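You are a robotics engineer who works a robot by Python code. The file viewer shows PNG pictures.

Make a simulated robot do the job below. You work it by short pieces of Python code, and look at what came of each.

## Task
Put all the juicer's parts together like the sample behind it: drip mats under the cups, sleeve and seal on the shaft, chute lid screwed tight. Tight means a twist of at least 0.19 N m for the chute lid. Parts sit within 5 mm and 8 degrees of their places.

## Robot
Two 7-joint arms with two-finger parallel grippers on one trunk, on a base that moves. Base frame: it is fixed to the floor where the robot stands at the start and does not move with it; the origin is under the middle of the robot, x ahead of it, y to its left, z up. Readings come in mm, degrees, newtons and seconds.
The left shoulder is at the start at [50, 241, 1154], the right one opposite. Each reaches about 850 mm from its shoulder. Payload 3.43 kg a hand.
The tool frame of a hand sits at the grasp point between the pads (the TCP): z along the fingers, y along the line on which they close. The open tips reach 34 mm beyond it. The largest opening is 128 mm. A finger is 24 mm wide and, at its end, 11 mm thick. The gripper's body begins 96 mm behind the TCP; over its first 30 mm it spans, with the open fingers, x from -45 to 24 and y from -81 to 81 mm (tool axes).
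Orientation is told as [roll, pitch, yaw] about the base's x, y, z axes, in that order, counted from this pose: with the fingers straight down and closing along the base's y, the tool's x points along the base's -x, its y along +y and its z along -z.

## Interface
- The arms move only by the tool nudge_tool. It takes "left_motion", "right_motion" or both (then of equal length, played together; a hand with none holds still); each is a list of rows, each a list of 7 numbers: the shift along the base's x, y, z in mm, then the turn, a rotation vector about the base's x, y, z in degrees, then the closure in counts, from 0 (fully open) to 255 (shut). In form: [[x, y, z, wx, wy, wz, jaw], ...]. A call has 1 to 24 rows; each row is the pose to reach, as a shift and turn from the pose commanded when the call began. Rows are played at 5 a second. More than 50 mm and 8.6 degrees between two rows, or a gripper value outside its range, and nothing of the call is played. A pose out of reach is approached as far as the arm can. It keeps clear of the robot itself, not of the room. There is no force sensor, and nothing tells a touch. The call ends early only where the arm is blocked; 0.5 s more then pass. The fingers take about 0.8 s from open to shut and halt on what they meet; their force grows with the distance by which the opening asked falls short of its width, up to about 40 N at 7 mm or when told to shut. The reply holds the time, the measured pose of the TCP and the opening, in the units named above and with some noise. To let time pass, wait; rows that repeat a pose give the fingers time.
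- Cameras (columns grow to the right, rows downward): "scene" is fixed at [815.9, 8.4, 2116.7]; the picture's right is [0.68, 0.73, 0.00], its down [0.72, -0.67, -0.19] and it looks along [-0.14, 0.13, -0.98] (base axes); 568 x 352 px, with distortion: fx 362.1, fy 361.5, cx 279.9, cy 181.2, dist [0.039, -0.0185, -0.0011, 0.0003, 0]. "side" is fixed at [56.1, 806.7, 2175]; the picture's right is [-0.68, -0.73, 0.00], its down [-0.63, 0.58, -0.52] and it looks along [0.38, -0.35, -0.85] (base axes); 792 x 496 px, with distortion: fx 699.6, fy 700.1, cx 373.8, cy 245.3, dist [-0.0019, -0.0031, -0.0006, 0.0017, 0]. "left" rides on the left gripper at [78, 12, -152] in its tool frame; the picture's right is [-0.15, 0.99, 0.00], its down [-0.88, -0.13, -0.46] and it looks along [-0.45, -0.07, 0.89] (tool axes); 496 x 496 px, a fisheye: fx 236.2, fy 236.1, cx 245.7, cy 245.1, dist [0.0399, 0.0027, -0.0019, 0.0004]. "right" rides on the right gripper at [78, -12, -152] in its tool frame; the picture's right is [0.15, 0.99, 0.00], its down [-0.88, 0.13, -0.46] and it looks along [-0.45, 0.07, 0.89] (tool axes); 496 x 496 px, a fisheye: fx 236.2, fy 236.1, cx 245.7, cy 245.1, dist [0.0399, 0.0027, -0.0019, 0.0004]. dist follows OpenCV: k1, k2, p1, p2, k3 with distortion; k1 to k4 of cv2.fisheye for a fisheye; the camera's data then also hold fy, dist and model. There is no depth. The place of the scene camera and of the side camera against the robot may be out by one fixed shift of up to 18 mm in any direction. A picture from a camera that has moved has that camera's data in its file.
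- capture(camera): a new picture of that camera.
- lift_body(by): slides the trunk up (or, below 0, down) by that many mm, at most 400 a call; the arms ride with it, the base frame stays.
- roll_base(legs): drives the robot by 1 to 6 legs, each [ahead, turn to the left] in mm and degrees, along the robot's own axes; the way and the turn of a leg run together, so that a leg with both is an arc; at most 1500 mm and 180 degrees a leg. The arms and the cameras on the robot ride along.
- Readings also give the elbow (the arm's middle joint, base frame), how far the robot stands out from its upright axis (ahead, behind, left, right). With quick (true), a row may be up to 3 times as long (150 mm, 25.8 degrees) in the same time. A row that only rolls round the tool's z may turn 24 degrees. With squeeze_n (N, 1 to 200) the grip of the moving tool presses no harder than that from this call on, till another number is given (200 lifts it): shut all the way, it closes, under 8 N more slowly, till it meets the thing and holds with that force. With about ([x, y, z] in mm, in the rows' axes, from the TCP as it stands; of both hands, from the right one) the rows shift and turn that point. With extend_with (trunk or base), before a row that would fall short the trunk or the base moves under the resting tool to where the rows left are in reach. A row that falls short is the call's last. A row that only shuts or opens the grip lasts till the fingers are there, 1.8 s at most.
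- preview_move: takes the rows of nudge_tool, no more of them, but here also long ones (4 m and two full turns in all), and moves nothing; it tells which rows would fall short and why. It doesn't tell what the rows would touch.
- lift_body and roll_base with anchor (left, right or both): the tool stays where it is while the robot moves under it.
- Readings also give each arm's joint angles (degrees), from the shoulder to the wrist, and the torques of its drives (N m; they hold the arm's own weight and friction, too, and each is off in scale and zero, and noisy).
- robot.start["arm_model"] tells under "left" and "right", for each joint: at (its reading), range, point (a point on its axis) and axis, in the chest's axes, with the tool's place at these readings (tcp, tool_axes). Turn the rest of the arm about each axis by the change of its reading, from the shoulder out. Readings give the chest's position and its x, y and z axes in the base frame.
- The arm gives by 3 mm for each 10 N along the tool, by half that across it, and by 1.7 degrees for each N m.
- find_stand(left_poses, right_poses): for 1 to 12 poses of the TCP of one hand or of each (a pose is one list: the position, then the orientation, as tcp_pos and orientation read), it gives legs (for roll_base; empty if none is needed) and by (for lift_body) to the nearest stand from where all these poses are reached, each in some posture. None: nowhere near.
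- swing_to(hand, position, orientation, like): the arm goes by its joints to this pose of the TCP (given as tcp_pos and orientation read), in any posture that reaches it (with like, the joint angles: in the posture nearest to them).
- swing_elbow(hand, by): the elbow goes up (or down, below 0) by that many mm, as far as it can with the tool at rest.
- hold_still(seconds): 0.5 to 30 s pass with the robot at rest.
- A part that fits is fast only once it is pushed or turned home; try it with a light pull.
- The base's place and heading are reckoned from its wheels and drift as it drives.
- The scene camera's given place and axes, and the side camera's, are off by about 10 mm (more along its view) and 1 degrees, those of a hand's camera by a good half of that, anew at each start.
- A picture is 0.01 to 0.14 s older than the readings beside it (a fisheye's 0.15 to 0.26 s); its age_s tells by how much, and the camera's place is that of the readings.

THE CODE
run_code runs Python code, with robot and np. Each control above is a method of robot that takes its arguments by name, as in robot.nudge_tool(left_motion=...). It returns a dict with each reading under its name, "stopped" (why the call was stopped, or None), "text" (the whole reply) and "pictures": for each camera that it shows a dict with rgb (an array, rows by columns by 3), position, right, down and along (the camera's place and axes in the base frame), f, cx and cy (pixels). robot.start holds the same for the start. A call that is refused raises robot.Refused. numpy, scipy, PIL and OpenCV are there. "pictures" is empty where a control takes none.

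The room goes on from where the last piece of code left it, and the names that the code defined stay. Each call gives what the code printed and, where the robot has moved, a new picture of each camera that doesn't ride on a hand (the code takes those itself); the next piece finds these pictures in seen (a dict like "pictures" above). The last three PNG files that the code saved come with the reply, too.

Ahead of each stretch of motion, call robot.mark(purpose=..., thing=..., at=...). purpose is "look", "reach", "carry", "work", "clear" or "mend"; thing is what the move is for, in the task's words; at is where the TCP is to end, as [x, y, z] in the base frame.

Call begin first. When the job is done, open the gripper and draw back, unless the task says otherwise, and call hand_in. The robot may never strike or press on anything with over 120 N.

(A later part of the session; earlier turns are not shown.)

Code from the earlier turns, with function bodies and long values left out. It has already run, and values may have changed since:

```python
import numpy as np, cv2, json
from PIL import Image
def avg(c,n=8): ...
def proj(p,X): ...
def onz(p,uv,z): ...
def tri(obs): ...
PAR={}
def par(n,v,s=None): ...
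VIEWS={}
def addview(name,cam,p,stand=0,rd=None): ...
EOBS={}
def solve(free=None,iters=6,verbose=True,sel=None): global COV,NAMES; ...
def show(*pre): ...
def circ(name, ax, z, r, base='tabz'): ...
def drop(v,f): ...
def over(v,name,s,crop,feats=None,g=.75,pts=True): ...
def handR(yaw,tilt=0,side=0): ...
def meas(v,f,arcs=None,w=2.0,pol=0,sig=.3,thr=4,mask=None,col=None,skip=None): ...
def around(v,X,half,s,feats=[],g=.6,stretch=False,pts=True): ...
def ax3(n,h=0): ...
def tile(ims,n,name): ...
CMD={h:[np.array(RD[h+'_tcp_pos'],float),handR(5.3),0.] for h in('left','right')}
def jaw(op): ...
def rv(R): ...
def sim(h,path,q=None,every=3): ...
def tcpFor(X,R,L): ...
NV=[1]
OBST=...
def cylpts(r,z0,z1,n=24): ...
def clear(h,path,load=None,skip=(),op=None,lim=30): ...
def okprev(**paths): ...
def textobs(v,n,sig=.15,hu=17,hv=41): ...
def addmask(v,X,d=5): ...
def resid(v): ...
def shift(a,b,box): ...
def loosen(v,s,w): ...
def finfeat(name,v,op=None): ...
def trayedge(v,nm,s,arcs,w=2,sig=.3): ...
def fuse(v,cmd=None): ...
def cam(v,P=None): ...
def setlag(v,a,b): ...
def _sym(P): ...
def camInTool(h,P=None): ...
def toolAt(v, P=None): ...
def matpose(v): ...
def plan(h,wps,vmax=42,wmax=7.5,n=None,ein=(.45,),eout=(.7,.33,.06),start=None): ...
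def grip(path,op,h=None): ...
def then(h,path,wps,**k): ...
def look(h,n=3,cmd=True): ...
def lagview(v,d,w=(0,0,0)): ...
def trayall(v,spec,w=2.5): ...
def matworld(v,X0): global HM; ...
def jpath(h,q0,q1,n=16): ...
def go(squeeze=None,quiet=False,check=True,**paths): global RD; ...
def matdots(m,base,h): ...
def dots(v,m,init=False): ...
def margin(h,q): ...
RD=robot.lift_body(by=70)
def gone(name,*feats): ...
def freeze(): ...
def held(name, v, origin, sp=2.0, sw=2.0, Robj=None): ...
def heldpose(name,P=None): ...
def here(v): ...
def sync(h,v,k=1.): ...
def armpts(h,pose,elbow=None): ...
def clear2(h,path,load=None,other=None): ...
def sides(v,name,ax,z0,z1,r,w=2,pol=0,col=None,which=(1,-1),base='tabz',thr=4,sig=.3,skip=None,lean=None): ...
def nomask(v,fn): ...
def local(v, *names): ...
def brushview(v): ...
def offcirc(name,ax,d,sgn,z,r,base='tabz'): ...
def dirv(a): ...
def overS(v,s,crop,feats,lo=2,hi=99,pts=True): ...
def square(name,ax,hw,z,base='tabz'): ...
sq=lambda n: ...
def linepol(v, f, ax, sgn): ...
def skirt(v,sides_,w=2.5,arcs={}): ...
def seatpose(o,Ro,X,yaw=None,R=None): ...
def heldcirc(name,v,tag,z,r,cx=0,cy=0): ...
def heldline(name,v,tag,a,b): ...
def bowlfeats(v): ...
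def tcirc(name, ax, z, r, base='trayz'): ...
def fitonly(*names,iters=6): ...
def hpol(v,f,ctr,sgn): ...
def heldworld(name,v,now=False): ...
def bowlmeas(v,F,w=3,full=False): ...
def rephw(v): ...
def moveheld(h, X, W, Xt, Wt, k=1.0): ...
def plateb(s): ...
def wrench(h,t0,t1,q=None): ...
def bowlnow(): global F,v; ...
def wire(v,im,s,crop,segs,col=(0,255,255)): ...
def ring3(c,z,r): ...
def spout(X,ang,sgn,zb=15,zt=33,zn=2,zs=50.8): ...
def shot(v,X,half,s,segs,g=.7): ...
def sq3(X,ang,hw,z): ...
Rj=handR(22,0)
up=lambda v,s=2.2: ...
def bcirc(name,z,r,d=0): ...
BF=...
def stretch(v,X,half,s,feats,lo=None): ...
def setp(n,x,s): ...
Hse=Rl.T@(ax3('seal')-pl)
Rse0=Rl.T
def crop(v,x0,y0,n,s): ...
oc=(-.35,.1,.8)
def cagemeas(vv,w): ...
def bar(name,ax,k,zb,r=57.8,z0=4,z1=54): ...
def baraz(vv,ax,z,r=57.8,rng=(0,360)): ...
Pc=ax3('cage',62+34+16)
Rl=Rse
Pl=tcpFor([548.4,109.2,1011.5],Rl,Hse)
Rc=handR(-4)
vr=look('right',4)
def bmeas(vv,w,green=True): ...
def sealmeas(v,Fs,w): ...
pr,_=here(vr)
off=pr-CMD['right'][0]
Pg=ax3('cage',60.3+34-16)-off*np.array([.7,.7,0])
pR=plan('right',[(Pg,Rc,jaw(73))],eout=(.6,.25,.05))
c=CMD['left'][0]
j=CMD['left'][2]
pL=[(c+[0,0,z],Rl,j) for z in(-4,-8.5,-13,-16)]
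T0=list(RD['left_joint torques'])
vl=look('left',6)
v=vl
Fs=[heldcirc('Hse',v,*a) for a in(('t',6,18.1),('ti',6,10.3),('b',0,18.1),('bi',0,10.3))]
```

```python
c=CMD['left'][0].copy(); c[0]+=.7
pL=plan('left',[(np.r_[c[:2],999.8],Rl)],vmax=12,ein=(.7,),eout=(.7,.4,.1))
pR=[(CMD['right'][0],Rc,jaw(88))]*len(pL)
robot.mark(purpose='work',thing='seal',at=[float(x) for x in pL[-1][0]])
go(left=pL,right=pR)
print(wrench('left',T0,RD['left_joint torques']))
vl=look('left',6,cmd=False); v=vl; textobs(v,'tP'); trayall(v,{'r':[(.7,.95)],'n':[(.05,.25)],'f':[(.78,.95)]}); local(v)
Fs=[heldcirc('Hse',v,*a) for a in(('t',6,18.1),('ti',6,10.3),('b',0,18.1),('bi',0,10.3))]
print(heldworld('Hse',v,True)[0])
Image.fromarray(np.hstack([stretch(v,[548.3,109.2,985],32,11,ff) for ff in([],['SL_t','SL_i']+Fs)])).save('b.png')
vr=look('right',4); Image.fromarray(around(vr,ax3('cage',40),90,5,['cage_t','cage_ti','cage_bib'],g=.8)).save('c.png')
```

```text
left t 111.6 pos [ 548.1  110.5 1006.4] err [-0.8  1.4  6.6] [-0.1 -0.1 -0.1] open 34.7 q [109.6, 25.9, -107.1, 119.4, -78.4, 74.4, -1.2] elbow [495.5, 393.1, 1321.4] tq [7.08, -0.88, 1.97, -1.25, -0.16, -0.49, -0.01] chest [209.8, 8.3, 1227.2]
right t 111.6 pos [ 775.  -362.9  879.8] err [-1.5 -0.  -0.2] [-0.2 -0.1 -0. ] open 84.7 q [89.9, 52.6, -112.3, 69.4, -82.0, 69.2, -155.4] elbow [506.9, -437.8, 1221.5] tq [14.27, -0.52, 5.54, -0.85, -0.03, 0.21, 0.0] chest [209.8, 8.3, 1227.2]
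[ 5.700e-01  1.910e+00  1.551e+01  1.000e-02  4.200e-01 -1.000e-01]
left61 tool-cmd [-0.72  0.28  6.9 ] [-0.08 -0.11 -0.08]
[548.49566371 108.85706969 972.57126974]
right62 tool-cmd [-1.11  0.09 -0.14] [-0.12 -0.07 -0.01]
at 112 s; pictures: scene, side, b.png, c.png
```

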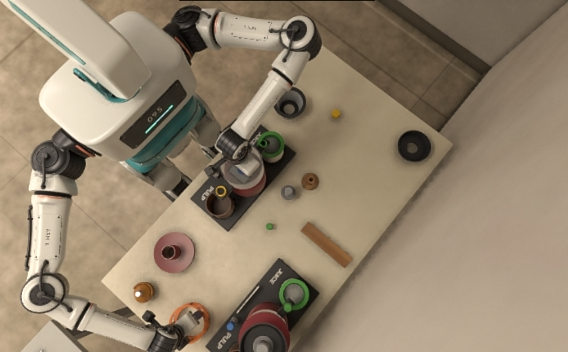

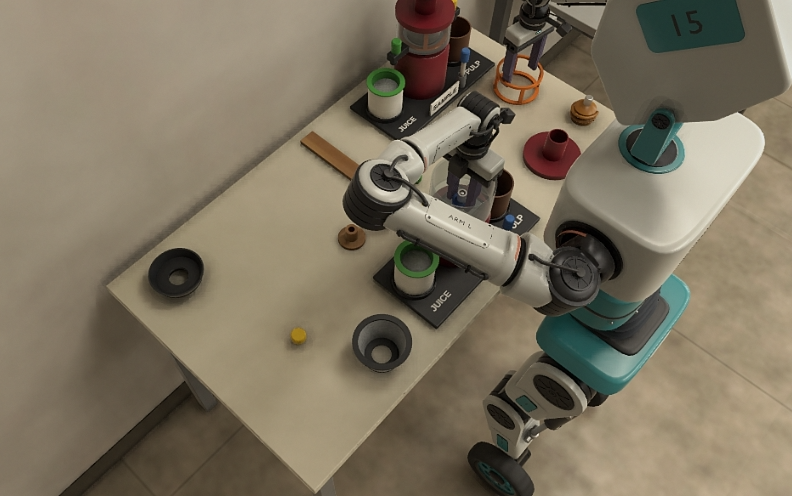

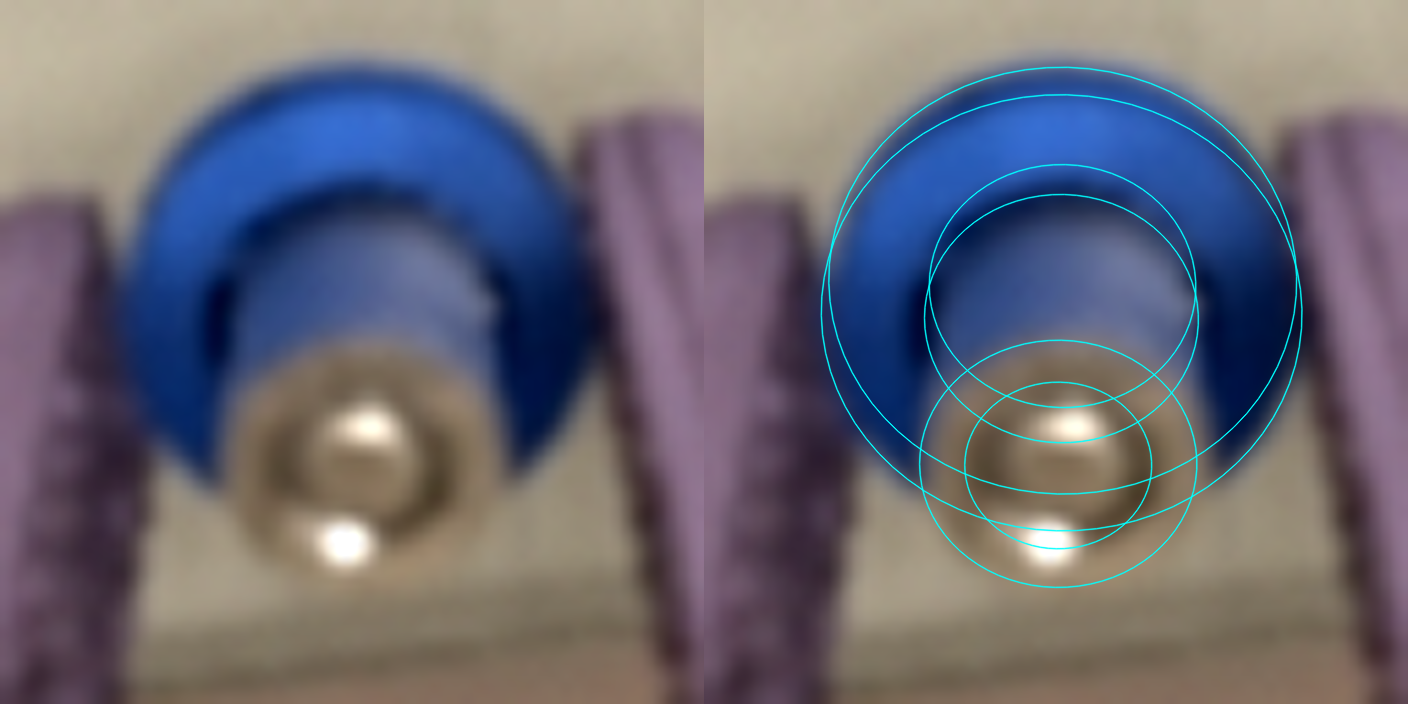

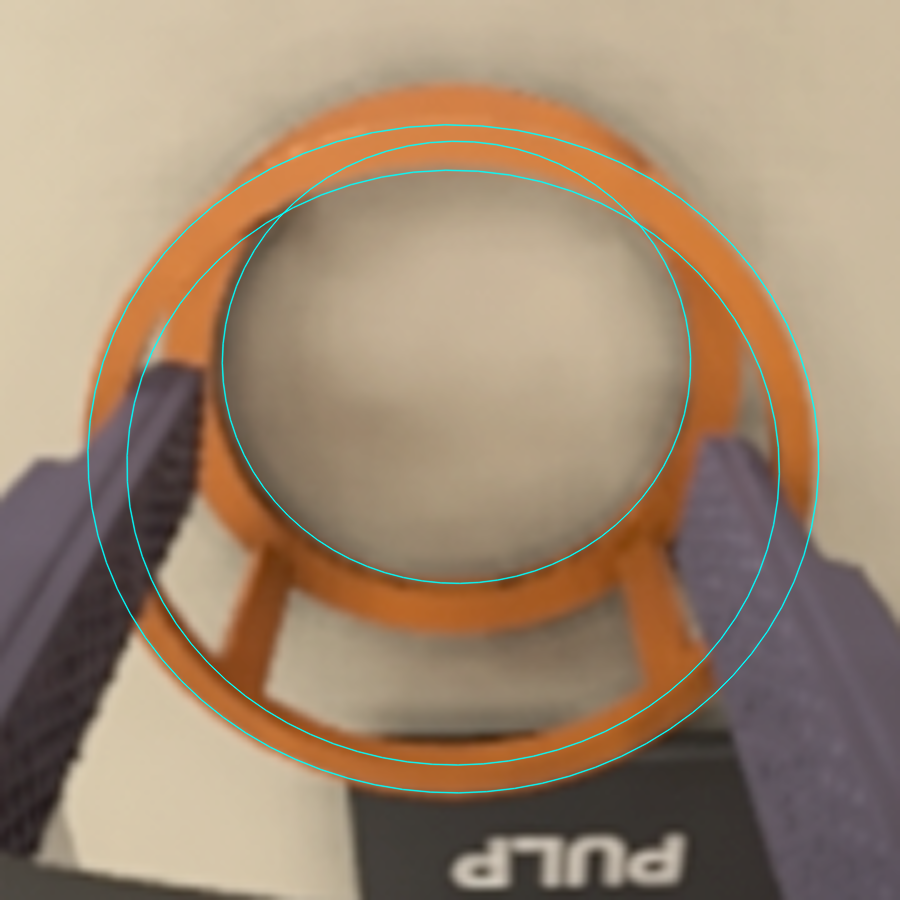

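```python
v=vr; textobs(v,'tS'); local(v)
pr,Rr=toolAt(v); held('Hc',v,Rr.T@(ax3('cage')-pr),2,1.5,Rr.T)
def cagefeats(v): return {k:heldcirc('Hc',v,k,*a) for k,a in dict(t=('cage_t_h','cage_t_r'),ti=('cage_t_h','cage_ti_r'),tib=('cage_tb_h','cage_ti_r'),bt=('cage_bt_h','cage_t_r'),bib=(0,'cage_bi_r'),b=(0,'cage_t_r')).items()}
def cageheld(v,ws=(3,2,1.5)):
    F=cagefeats(v); n=tuple(-np.array(oc))
    for k in list(EOBS):
        if k[1].startswith('Hc.'): drop(*k)
    for w in ws:
        meas(v,F['t'],[(-95,-50),(50,95),(150,210)],w,col=oc); meas(v,F['ti'],[(-25,25)],w,col=n); meas(v,F['tib'],[(155,205)],w,col=n)
        meas(v,F['bt'],[(150,210)],w,col=oc); meas(v,F['bib'],[(70,290)],w,col=n); meas(v,F['b'],[(-25,25)],w,col=oc); fitonly('Hc')
    show('Hc'); X,W=heldworld('Hc',v,True); print('cage',X.round(2),rv(W).round(2)); return X,W,F
X,W,F=cageheld(v); Hc=heldpose('Hc')[0]
Image.fromarray(around(vr,ax3('cage',40),90,5,list(F.values()),g=.8)).save('c.png')
ims=[]
for vv in ['left14','left19','left49','right50','side40','left29']:
    ims.append(around(vv,ax3('strainer',40),58,4,['str_o','str_i','str_hole'],g=.6,pts=False))
tile(ims,3,'b.png')
```

```text
Hc_hx=-0.3(0.1) Hc_wx=-0.1(0.2) Hc_hy=-0.2(0.1) Hc_wy=-0.6(0.1) Hc_hz=78.8(0.2) Hc_wz=0.0(1.5)
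cage [ 775.61 -363.09  801.  ] [ 0.1  -0.64  0.  ]
at 112 s; pictures: c.png, b.png
```

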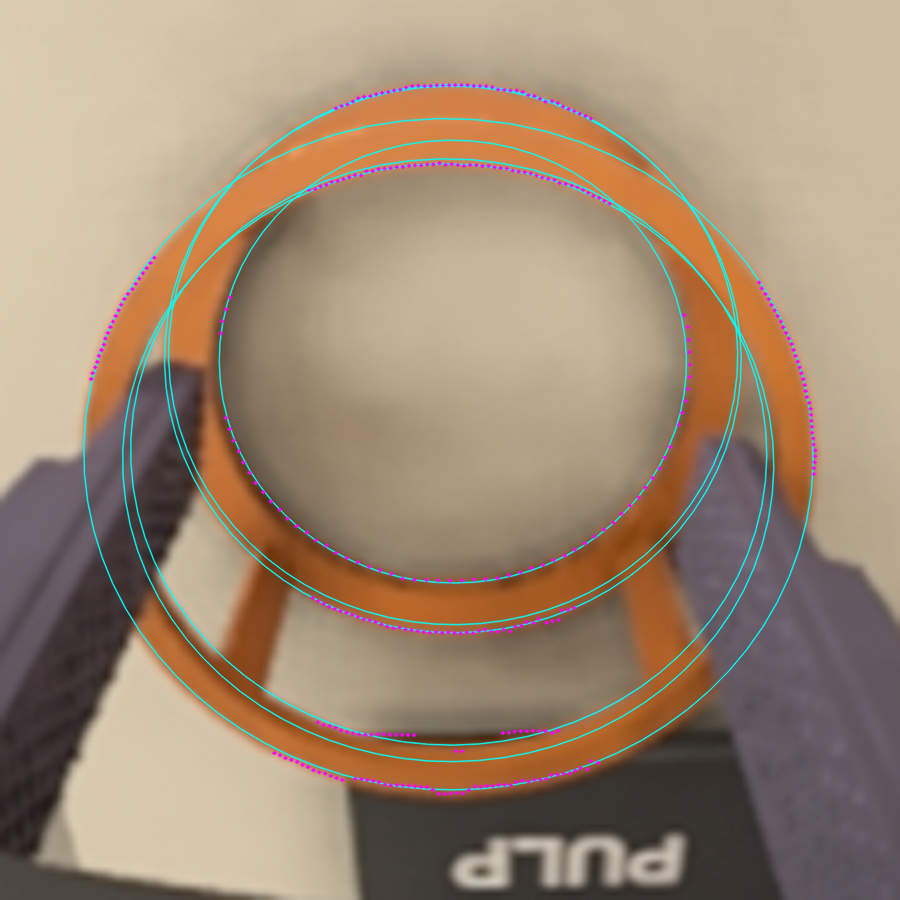

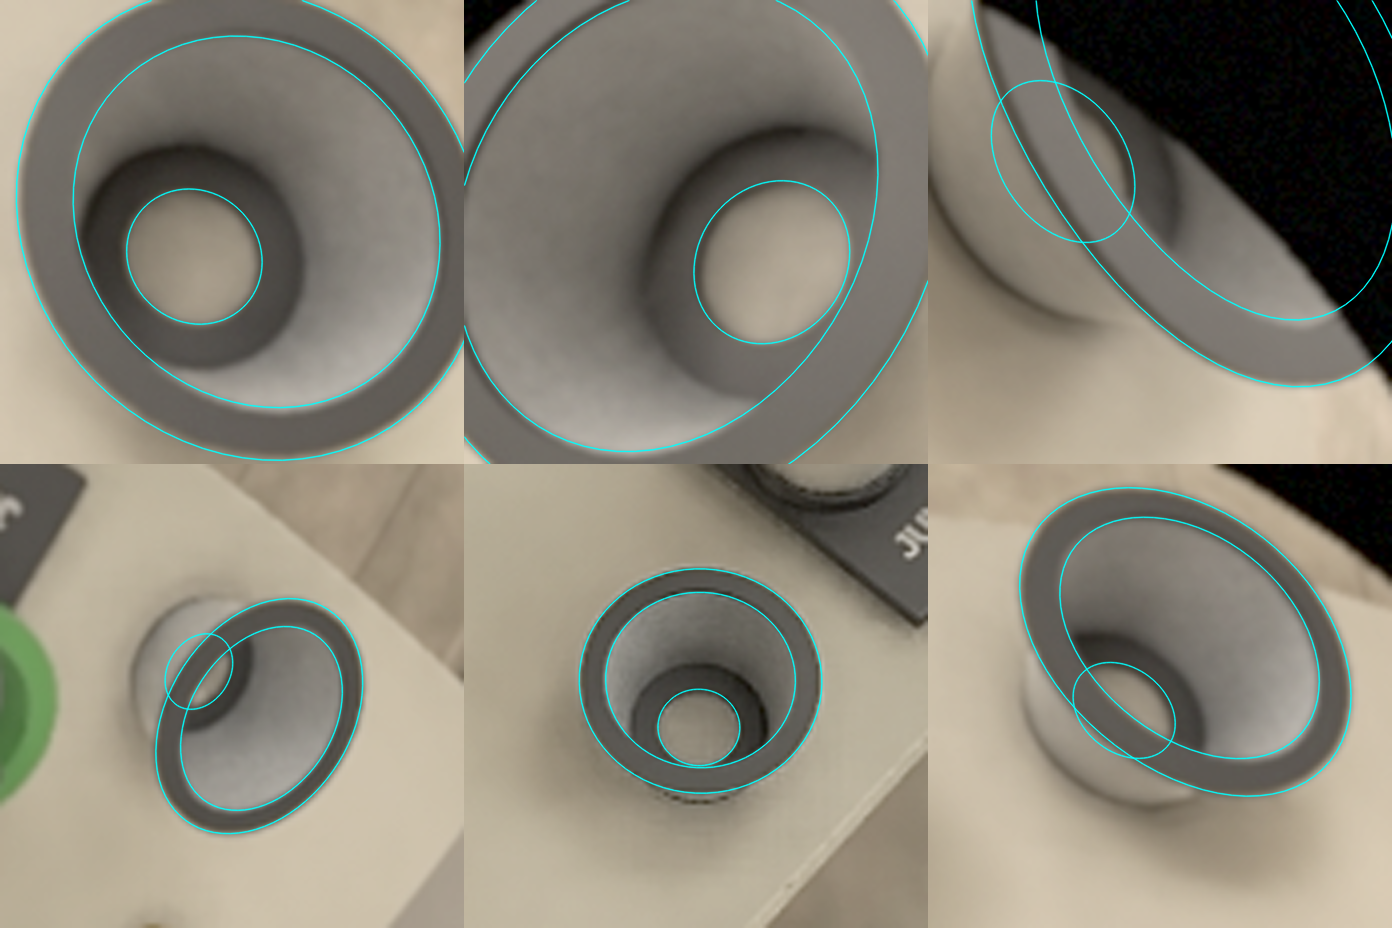

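```python
gone('cage'); OBST['bowl']=('J',150,245,67)
c=CMD['left'][0].copy()
pA=[(np.r_[c[:2],1005.6],Rl,CMD['left'][2])]; pA=grip(pA,48); pA=then('left',pA,[(np.r_[c[:2],1075],Rl,jaw(50))],eout=(.8,))
save=[list(CMD['left']),list(CMD['right'])]; CMD['left']=list(pA[-1])
Pst=ax3('strainer',65+15+34); Rst=handR(95)
pL=plan('left',[((540,150,1110),Rl,jaw(52)),((480,350,1040),Rst,jaw(55)),(Pst+[0,0,30],Rst),(Pst,Rst,jaw(55))],ein=(.7,))
c=CMD['right'][0]; Pcj=tcpFor([548.6,109.4,1056],Rc,Hc)
pR=plan('right',[(c+[-3,5,45],Rc),((720,-230,1070),Rc),((590,30,1160),Rc),(Pcj+[0,-3,20],Rc),(Pcj,Rc)])
ldc=cylpts(61,18,79)
print(len(pA),len(pL),len(pR)); clear('left',pL); clear('right',pR,ldc); clear2('right',pR,ldc,other=pL); sim('left',pL,every=4); sim('right',pR,every=4)
CMD['left'],CMD['right']=save
```

```text
5 13 19
clear 13 rows {'finger/bowl': (1.2, 0.0), 'finger/str': (12.0, 12.7)}
clear 19 rows {'load/table': (5.3, 0.0), 'load/bowl': (9.1, 18.7)}
hands apart (154, 18)
0 [ 545.  127. 1096.] [ 121   30 -102  118  -65   82   -7] 0.0 elbow [ 464.  414. 1365.]
4 [ 505.  271. 1082.] [ 123   62 -106  132  -70   90  -22] 0.0 elbow [ 352.  529. 1311.]
8 [466. 393. 994.] [ 105   92 -104  136  -90   91  -47] 0.0 elbow [ 218.  563. 1224.]
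12 [460. 411. 916.] [  81   93  -99  132 -102   77  -50] 0.0 elbow [ 210.  562. 1224.]
0 [ 776. -362.  898.] [  89   54 -106   71  -85   74 -155] 0.0 elbow [ 500. -448. 1217.]
4 [ 743. -285. 1030.] [ 103   55 -101   88  -83   90 -139] 0.0 elbow [ 493. -452. 1266.]
8 [ 686. -157. 1109.] [ 118   43 -106   99  -70   91 -117] 0.0 elbow [ 514. -404. 1334.]
12 [ 616.  -20. 1156.] [ 126   23 -103   99  -58   87  -99] 0.0 elbow [ 531. -308. 1394.]
16 [ 548.  108. 1150.] [126   1 -98  91 -54  84 -86] 0.0 elbow [ 531. -191. 1408.]
18 [ 548.  110. 1135.] [124   1 -99  92 -56  82 -85] 0.0 elbow [ 538. -190. 1399.]
at 112 s; pictures: none, as the robot has not moved
```

```python
robot.mark(purpose='clear',thing='seal',at=[float(x) for x in pA[-1][0]])
go(left=pA)
robot.mark(purpose='carry',thing='orange cage',at=[float(x) for x in Pcj])
go(left=pL,right=pR)
vl=look('left',4); vr=look('right',4)
Image.fromarray(up(vl)).save('l.png'); Image.fromarray(up(vr)).save('r.png')
```

```text
left t 114.0 pos [ 549.5  110.  1072.8] err [ 0.6  0.9 -2.2] [-0.2 -0.  -0.1] open 55.0 q [116.0, 27.5, -101.2, 117.3, -68.9, 80.8, -4.5] elbow [481.6, 403.5, 1348.1] tq [11.58, 0.38, 5.52, -2.73, 0.14, 0.12, -0.05] chest [209.7, 9.1, 1228.8]
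left t 118.2 pos [457.4 411.  915.1] err [-2.1  0.3 -0.6] [0.2 0.  0. ] open 55.0 q [100.0, 94.1, -116.7, 132.7, -102.2, 78.4, -50.3] elbow [202.8, 562.5, 1215.3] tq [4.97, -1.31, 4.86, 1.0, 0.07, 0.07, -0.08] chest [209.7, 9.4, 1224.8]
right t 118.2 pos [ 549.3  111.3 1133.5] err [ 1.   1.7 -1.3] [-0.3 -0.1 -0. ] open 84.7 q [120.9, 1.1, -95.4, 91.2, -59.1, 85.6, -83.5] elbow [548.1, -185.9, 1386.9] tq [12.67, 4.56, 5.84, -2.18, 0.03, 0.03, 0.01] chest [209.7, 9.4, 1224.8]
left63 tool-cmd [-1.84  0.29 -0.03] [ 0.08  0.02 -0.01]
right64 tool-cmd [ 1.56  1.5  -1.08] [-0.2  -0.04  0.  ]
at 118 s; pictures: scene, side, l.png, r.png
```

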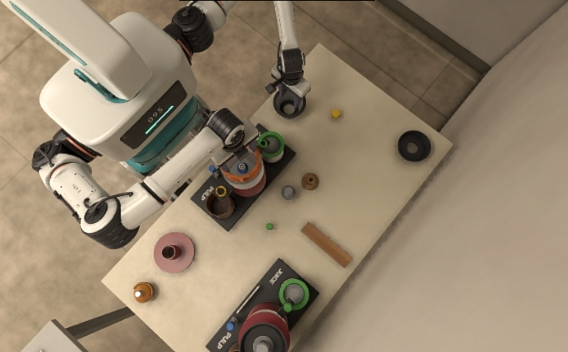

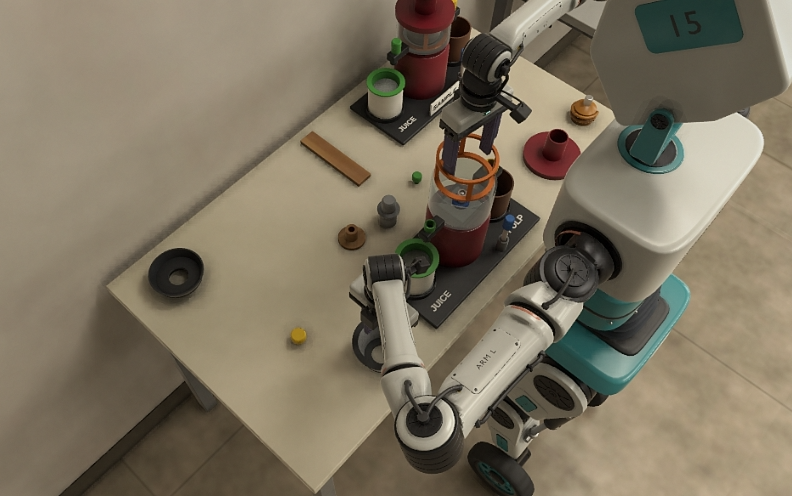

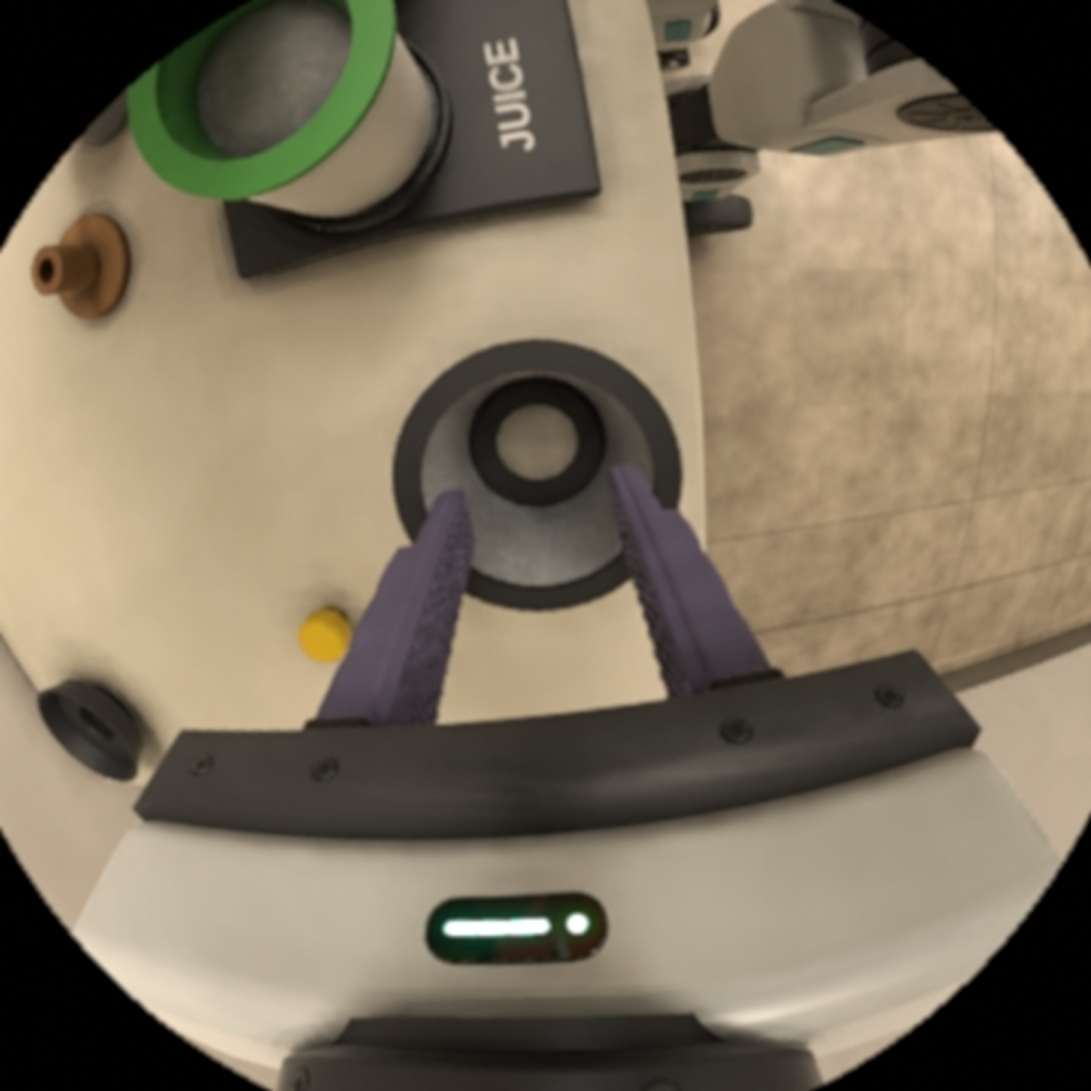

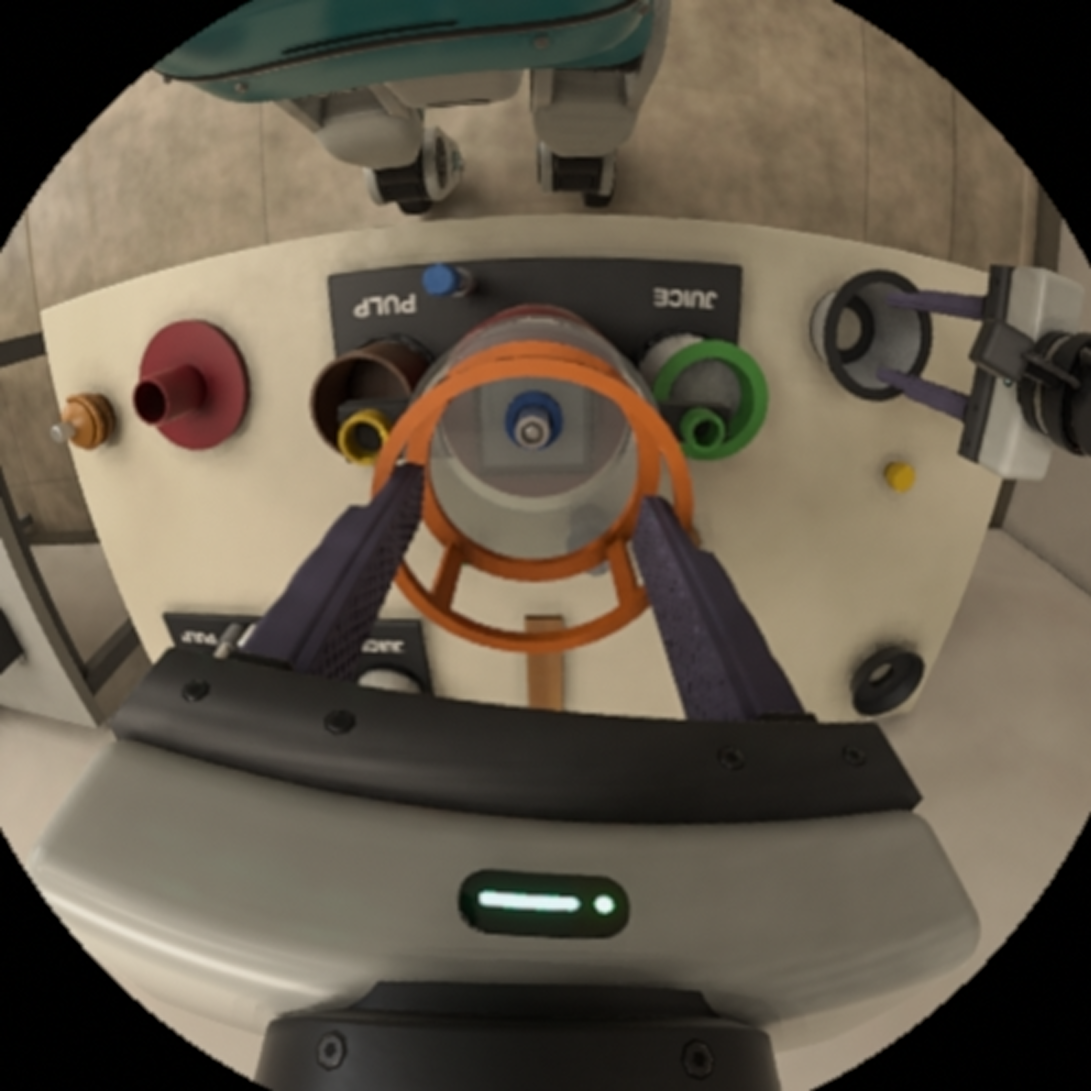

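```python
v=vr; textobs(v,'tP'); textobs(v,'tJ'); trayall(v,{'n':[(.03,.2),(.4,.97)],'r':[(.7,.95)],'l':[(.05,.35)]}); 
def fn(): meas(v,'B.go',[(100,260)],2,col=(.6,-.3,.5),thr=3); meas(v,'B.gi',[(0,360)],2,col=(0.2,.8,.1)); meas(v,'B.yi',[(-80,80)],2,col=(.6,.5,-.3))
fn(); local(v); resid(v)
X,W,F=cageheld(v); show('B_')
over(v,'a.png',5,(135,110,355,310),list(F.values())+['B.go','B.yi','SL_t','B.t'],g=.8)
v=vl; textobs(v,'tJ'); par('str_fl_h',4,2); par('str_fl_r',36,4); circ('str_fl','strainer','str_fl_h','str_fl_r')
for w in(3,2,1.5):
    meas(v,'str_o',None,w,pol=1); meas(v,'str_i',None,w,pol=-1); meas(v,'str_hole',None,w,pol=-1); meas(v,'str_fl',[(60,300)],w,pol=1)
    for vv in('left14','left19'): meas(vv,'str_fl',[(100,260)],w,pol=1,thr=2)
    solve(free=lambda n:n.startswith((v+'_','str_','strainer_')),sel=lambda a,f:a==v or f.startswith('str_'),verbose=False)
show('str_','strainer'); print(here(v)[0]-CMD['left'][0],here(v)[0])
Image.fromarray(around(v,ax3('strainer',40),75,5,None,g=.6)).save('b.png')
```

```text
tP [ 0.19 -0.01]; tJ [-0.21  0.02]; tray.n@right64 95 -0.03 0.1; tray.r@right64 17 -0.2 0.09; tray.l@right64 21 -0.27 0.1; B.go 3 -1.5 0.17; B.gi 30 -0.12 0.23; B.yi 19 -0.06 0.17; 
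Hc_hx=0.2(0.1) Hc_wx=-0.3(0.2) Hc_hy=-0.3(0.1) Hc_wy=-0.4(0.1) Hc_hz=77.5(0.2) Hc_wz=0.0(1.5)
cage [ 550.19  110.42 1056.71] [ 0.19 -0.43  0.03]
B_x=548.8 B_y=109.7 B_h=147.4 B_a=5.7
str_o_h=65.0(0.1) str_o_r=60.6(0.1) str_i_r=47.7(0.1) str_hole_h=1.1(0.4) str_hole_r=21.0(0.1) str_fl_h=3.0(0.5) str_fl_r=35.9(0.2)
strainer_x=459.6(0.0) strainer_y=410.5(0.1)
[-1.46900762  0.95328458  0.18649877] [458.06509237 411.60434156 915.87554313]
at 118 s; pictures: a.png, b.png
```

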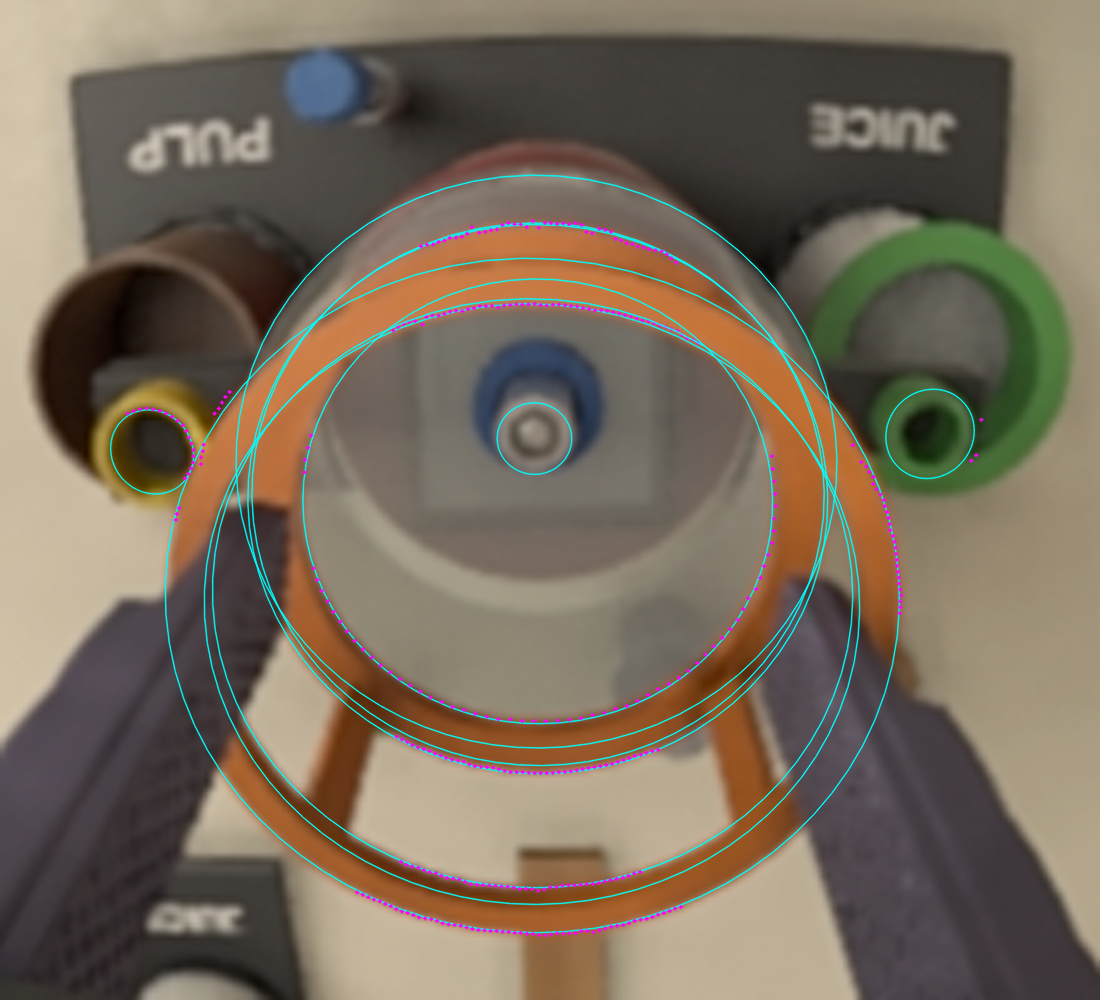

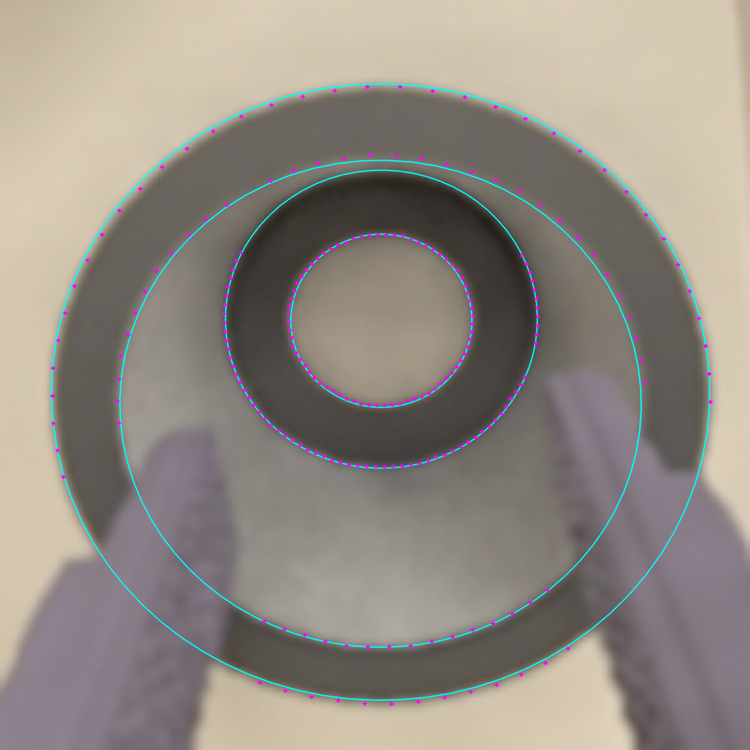

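```python
c=CMD['right'][0]+np.array([-1.4,-.9,0])
pR=plan('right',[(c+[0,0,-8],Rc),(np.r_[c[:2],1047.5],Rc)],vmax=20,ein=(.35,.7),eout=(.7,.4,.15,.04))
off=here(vl)[0]-CMD['left'][0]
Pg=ax3('strainer',65+34-16)-off*np.array([.8,.8,0])
pL=plan('left',[(Pg,Rst,jaw(57))],eout=(.6,.25,.05)); pL=pL+[(Pg,Rst,jaw(73))]*(len(pR)-len(pL))
print(len(pR),[round(p[0][2],1) for p in pR])
T0=list(RD['right_joint torques'])
robot.mark(purpose='carry',thing='orange cage',at=[float(x) for x in pR[-1][0]])
go(left=pL,right=pR)
print(wrench('right',T0,RD['right_joint torques']))
vl=look('left',4); vr=look('right',4,cmd=False)
v=vr; textobs(v,'tP'); textobs(v,'tJ'); trayall(v,{'n':[(.03,.2),(.45,.97)],'r':[(.7,.95)],'l':[(.05,.35)]}); local(v)
X,W,F=cageheld(v)
over(v,'a.png',3.6,(100,100,390,340),list(F.values())+['B.go','B.yi','SL_t','B.t'],g=.8)
Image.fromarray(around(vl,ax3('strainer',40),90,4,['str_o','str_i','str_hole'],g=.6)).save('b.png')
```

```text
9 [np.float64(1129.2), np.float64(1117.8), np.float64(1101.4), np.float64(1085.0), np.float64(1068.6), np.float64(1057.2), np.float64(1050.6), np.float64(1048.2), np.float64(1047.5)]
left t 120.1 pos [458.8 410.2 884.1] err [-1.9  0.4 -0.6] [-0.1 -0.2 -0.1] open 69.1 q [95.7, 91.5, -119.7, 130.4, -106.3, 71.9, -48.8] elbow [218.8, 562.4, 1217.3] tq [4.42, -1.28, 4.97, 0.92, 0.05, 0.0, -0.07] chest [209.5, 9.1, 1225.0]
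right t 120.1 pos [ 547.6  108.9 1050.6] err [0.7 0.2 3.1] [-0.2 -0.1 -0. ] open 84.7 q [113.8, 0.6, -101.6, 97.3, -67.2, 77.0, -79.2] elbow [566.0, -184.6, 1350.9] tq [9.43, 0.91, 3.22, -1.39, -0.2, -0.33, 0.04] chest [209.5, 9.1, 1225.0]
[ 0.38 -5.05 11.74  0.73  0.28  0.03]
left65 tool-cmd [-1.86 -0.27 -0.2 ] [-0.06 -0.14 -0.07]
right66 tool-cmd [0.53 0.2  3.03] [-0.21 -0.08 -0.02]
Hc_hx=-0.6(0.1) Hc_wx=-0.2(0.2) Hc_hy=-0.2(0.1) Hc_wy=-0.8(0.1) Hc_hz=78.4(0.2) Hc_wz=0.0(1.5)
cage [548.12 108.49 972.34] [ 0.02 -0.81 -0.  ]
at 120 s; pictures: scene, side, a.png, b.png
```

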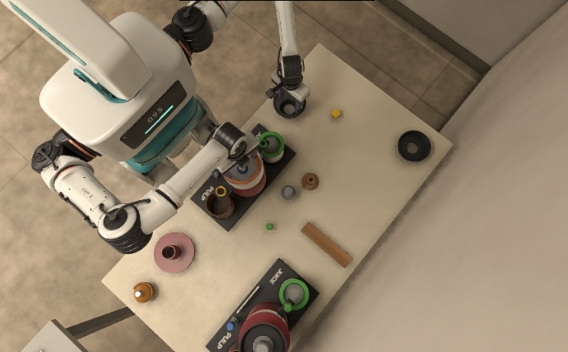

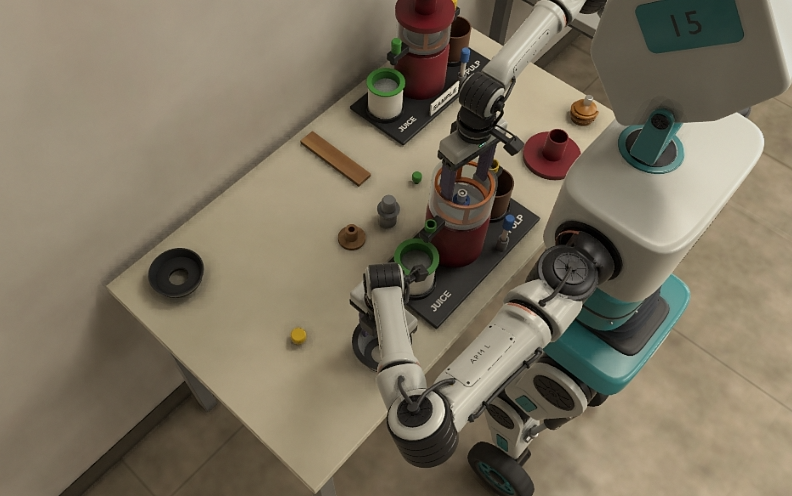

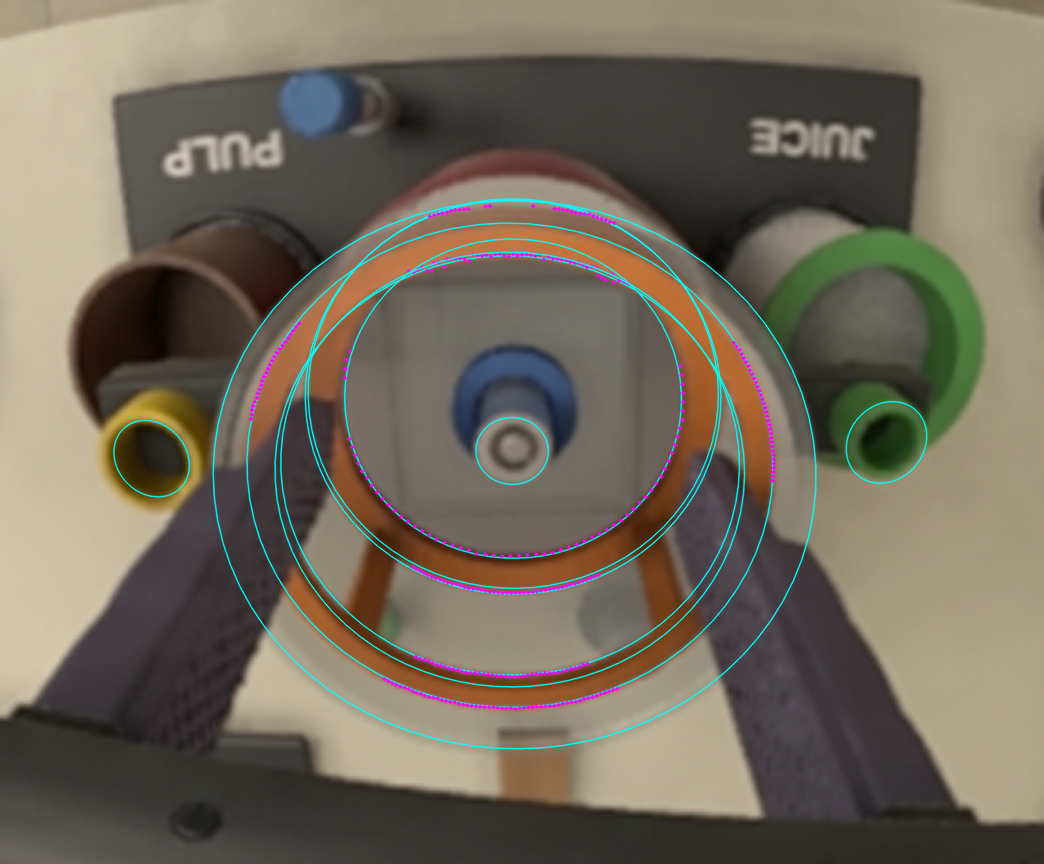

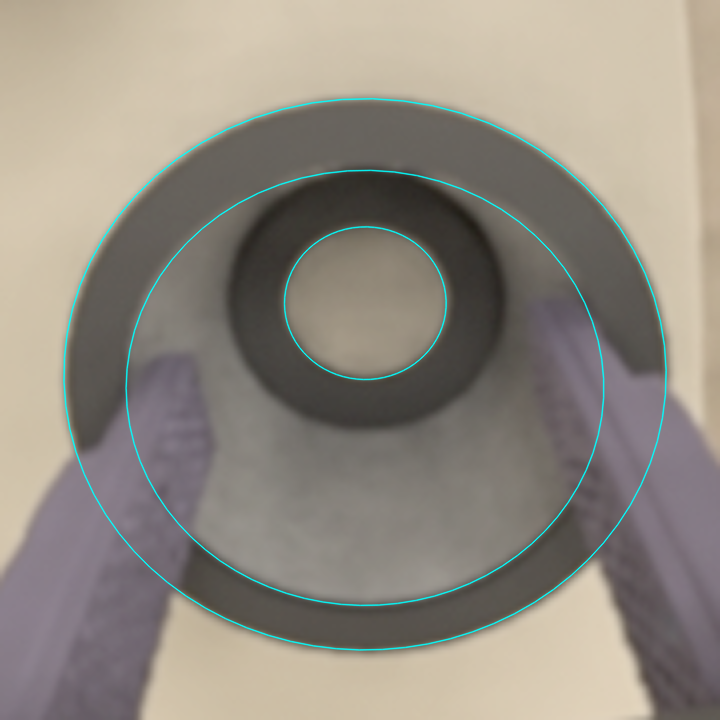

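```python
v=vl; textobs(v,'tJ'); local(v)
pl,Rl_=toolAt(v); held('Ht',v,Rl_.T@(ax3('strainer')-pl),2,1.5,Rl_.T)
def strheld(v,ws=(3,2,1.5)):
    F={k:heldcirc('Ht',v,k,*a) for k,a in dict(o=('str_o_h','str_o_r'),i=('str_o_h','str_i_r'),fl=('str_fl_h','str_fl_r'),hole=('str_hole_h','str_hole_r')).items()}
    for k in list(EOBS):
        if k[1].startswith('Ht.'): drop(*k)
    for w in ws:
        meas(v,F['o'],None,w,pol=1); meas(v,F['i'],[(40,320)],w,pol=-1); meas(v,F['hole'],None,w,pol=-1); meas(v,F['fl'],[(60,300)],w,pol=1); fitonly('Ht')
    show('Ht'); X,W=heldworld('Ht',v,True); print('strainer',X.round(2),rv(W).round(2)); return X,W,F
X,W,F=strheld(v); Ht=heldpose('Ht')[0]
addview('side67','side',avg('side',6),1,RD); addview('scene68','scene',avg('scene',6),1,RD); NV[0]=68
ims=[]
for vv in ['right59','right64','right50','right11','right32','side67']:
    ims.append(around(vv,ax3('auger',40),40,6,[],g=.7,pts=False))
tile(ims,3,'b.png')
```

```text
Ht_hx=-0.6(0.2) Ht_wx=-0.2(0.2) Ht_hy=-0.2(0.1) Ht_wy=0.3(0.2) Ht_hz=82.5(0.2) Ht_wz=-0.0(1.5)
strainer [459.78 409.68 802.03] [-0.32  0.14 -0.  ]
at 120 s; pictures: b.png
```

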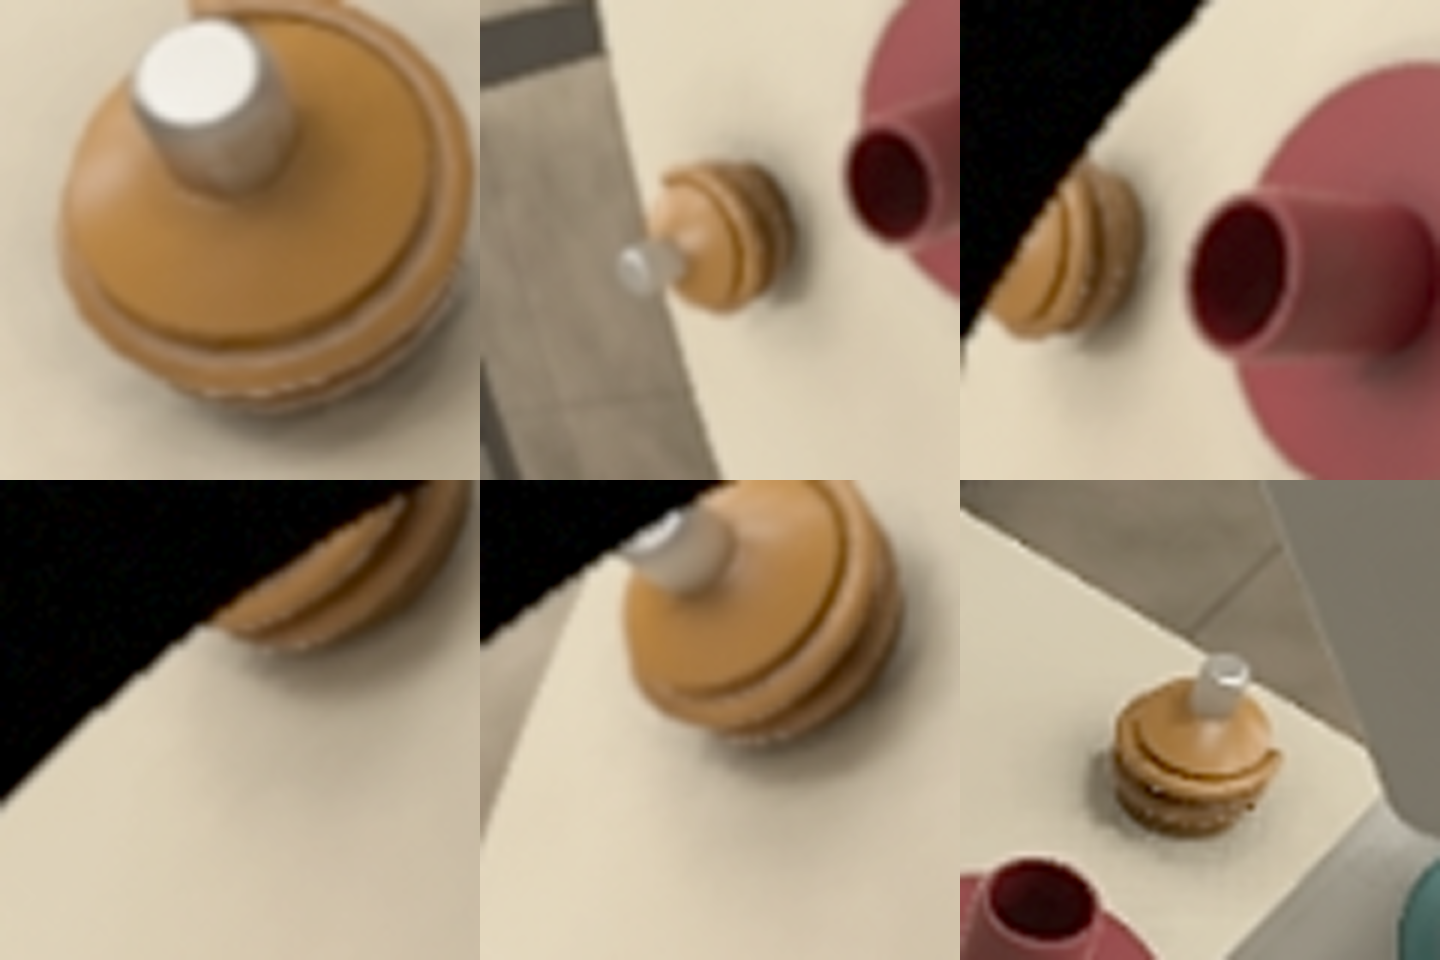

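```python
def pick(vv,X,half,s,xy):
    u=proj(cam(vv),X)[0]; H,Wd=VIEWS[vv]['p']['rgb'].shape[:2]; x0=int(np.clip(u[0]-half,0,Wd-2*half)); y0=int(np.clip(u[1]-half,0,H-2*half))
    return (np.array(xy,float)+.5)/s-.5+[x0,y0]
A40=ax3('auger',40)
obs=[('right59',pick('right59',A40,40,6,(198,72))),('right64',pick('right64',A40,40,6,(636-480,270))),('side67',pick('side67',A40,40,6,(1226-960,668-480)))]
try: print(tri(obs))
except Exception as e: print(e)
```

```text
string indices must be integers, not 'str'
at 120 s; pictures: none, as the robot has not moved
```

```python
Xa,e=tri([(cam(a),b) for a,b in obs]); print(Xa,e)
setp('auger_x',Xa[0],5); setp('auger_y',Xa[1],5); par('auger_t_h',Xa[2]-PAR['tabz'],5); par('auger_t_r',9,2); par('auger_s_h',65,8); par('auger_c_h',50,8); par('auger_c_r',32,5); par('auger_b_r',30,5)
circ('auger_t','auger','auger_t_h','auger_t_r'); circ('auger_s','auger','auger_s_h','auger_t_r'); circ('auger_c','auger','auger_c_h','auger_c_r'); circ('auger_b','auger','zero','auger_b_r')
AF=['auger_t','auger_s','auger_c','auger_b']
for vv,xy in [('right59',(228,198)),('side67',(1212-960,718-480))]:
    print(vv,[ (h,np.round(np.hypot(*(onz(cam(vv),pick(vv,A40,40,6,xy),802+h).ravel()[:2]-Xa[:2])),1)) for h in(55,60,65,70)])
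tile([around(vv,A40,40,6,AF,g=.7,pts=False) for vv in ['right59','right64','side67']],3,'b.png')
```

```text
[ 592.89980419 -412.22673902  872.22163565] [array([0.2, 0.5]), array([-0.6,  0.3]), array([-0.1,  0.6])]
right59 [(55, np.float64(13.0)), (60, np.float64(15.2)), (65, np.float64(17.5)), (70, np.float64(19.8))]
side67 [(55, np.float64(11.9)), (60, np.float64(17.0)), (65, np.float64(22.0)), (70, np.float64(27.1))]
at 120 s; pictures: b.png
```

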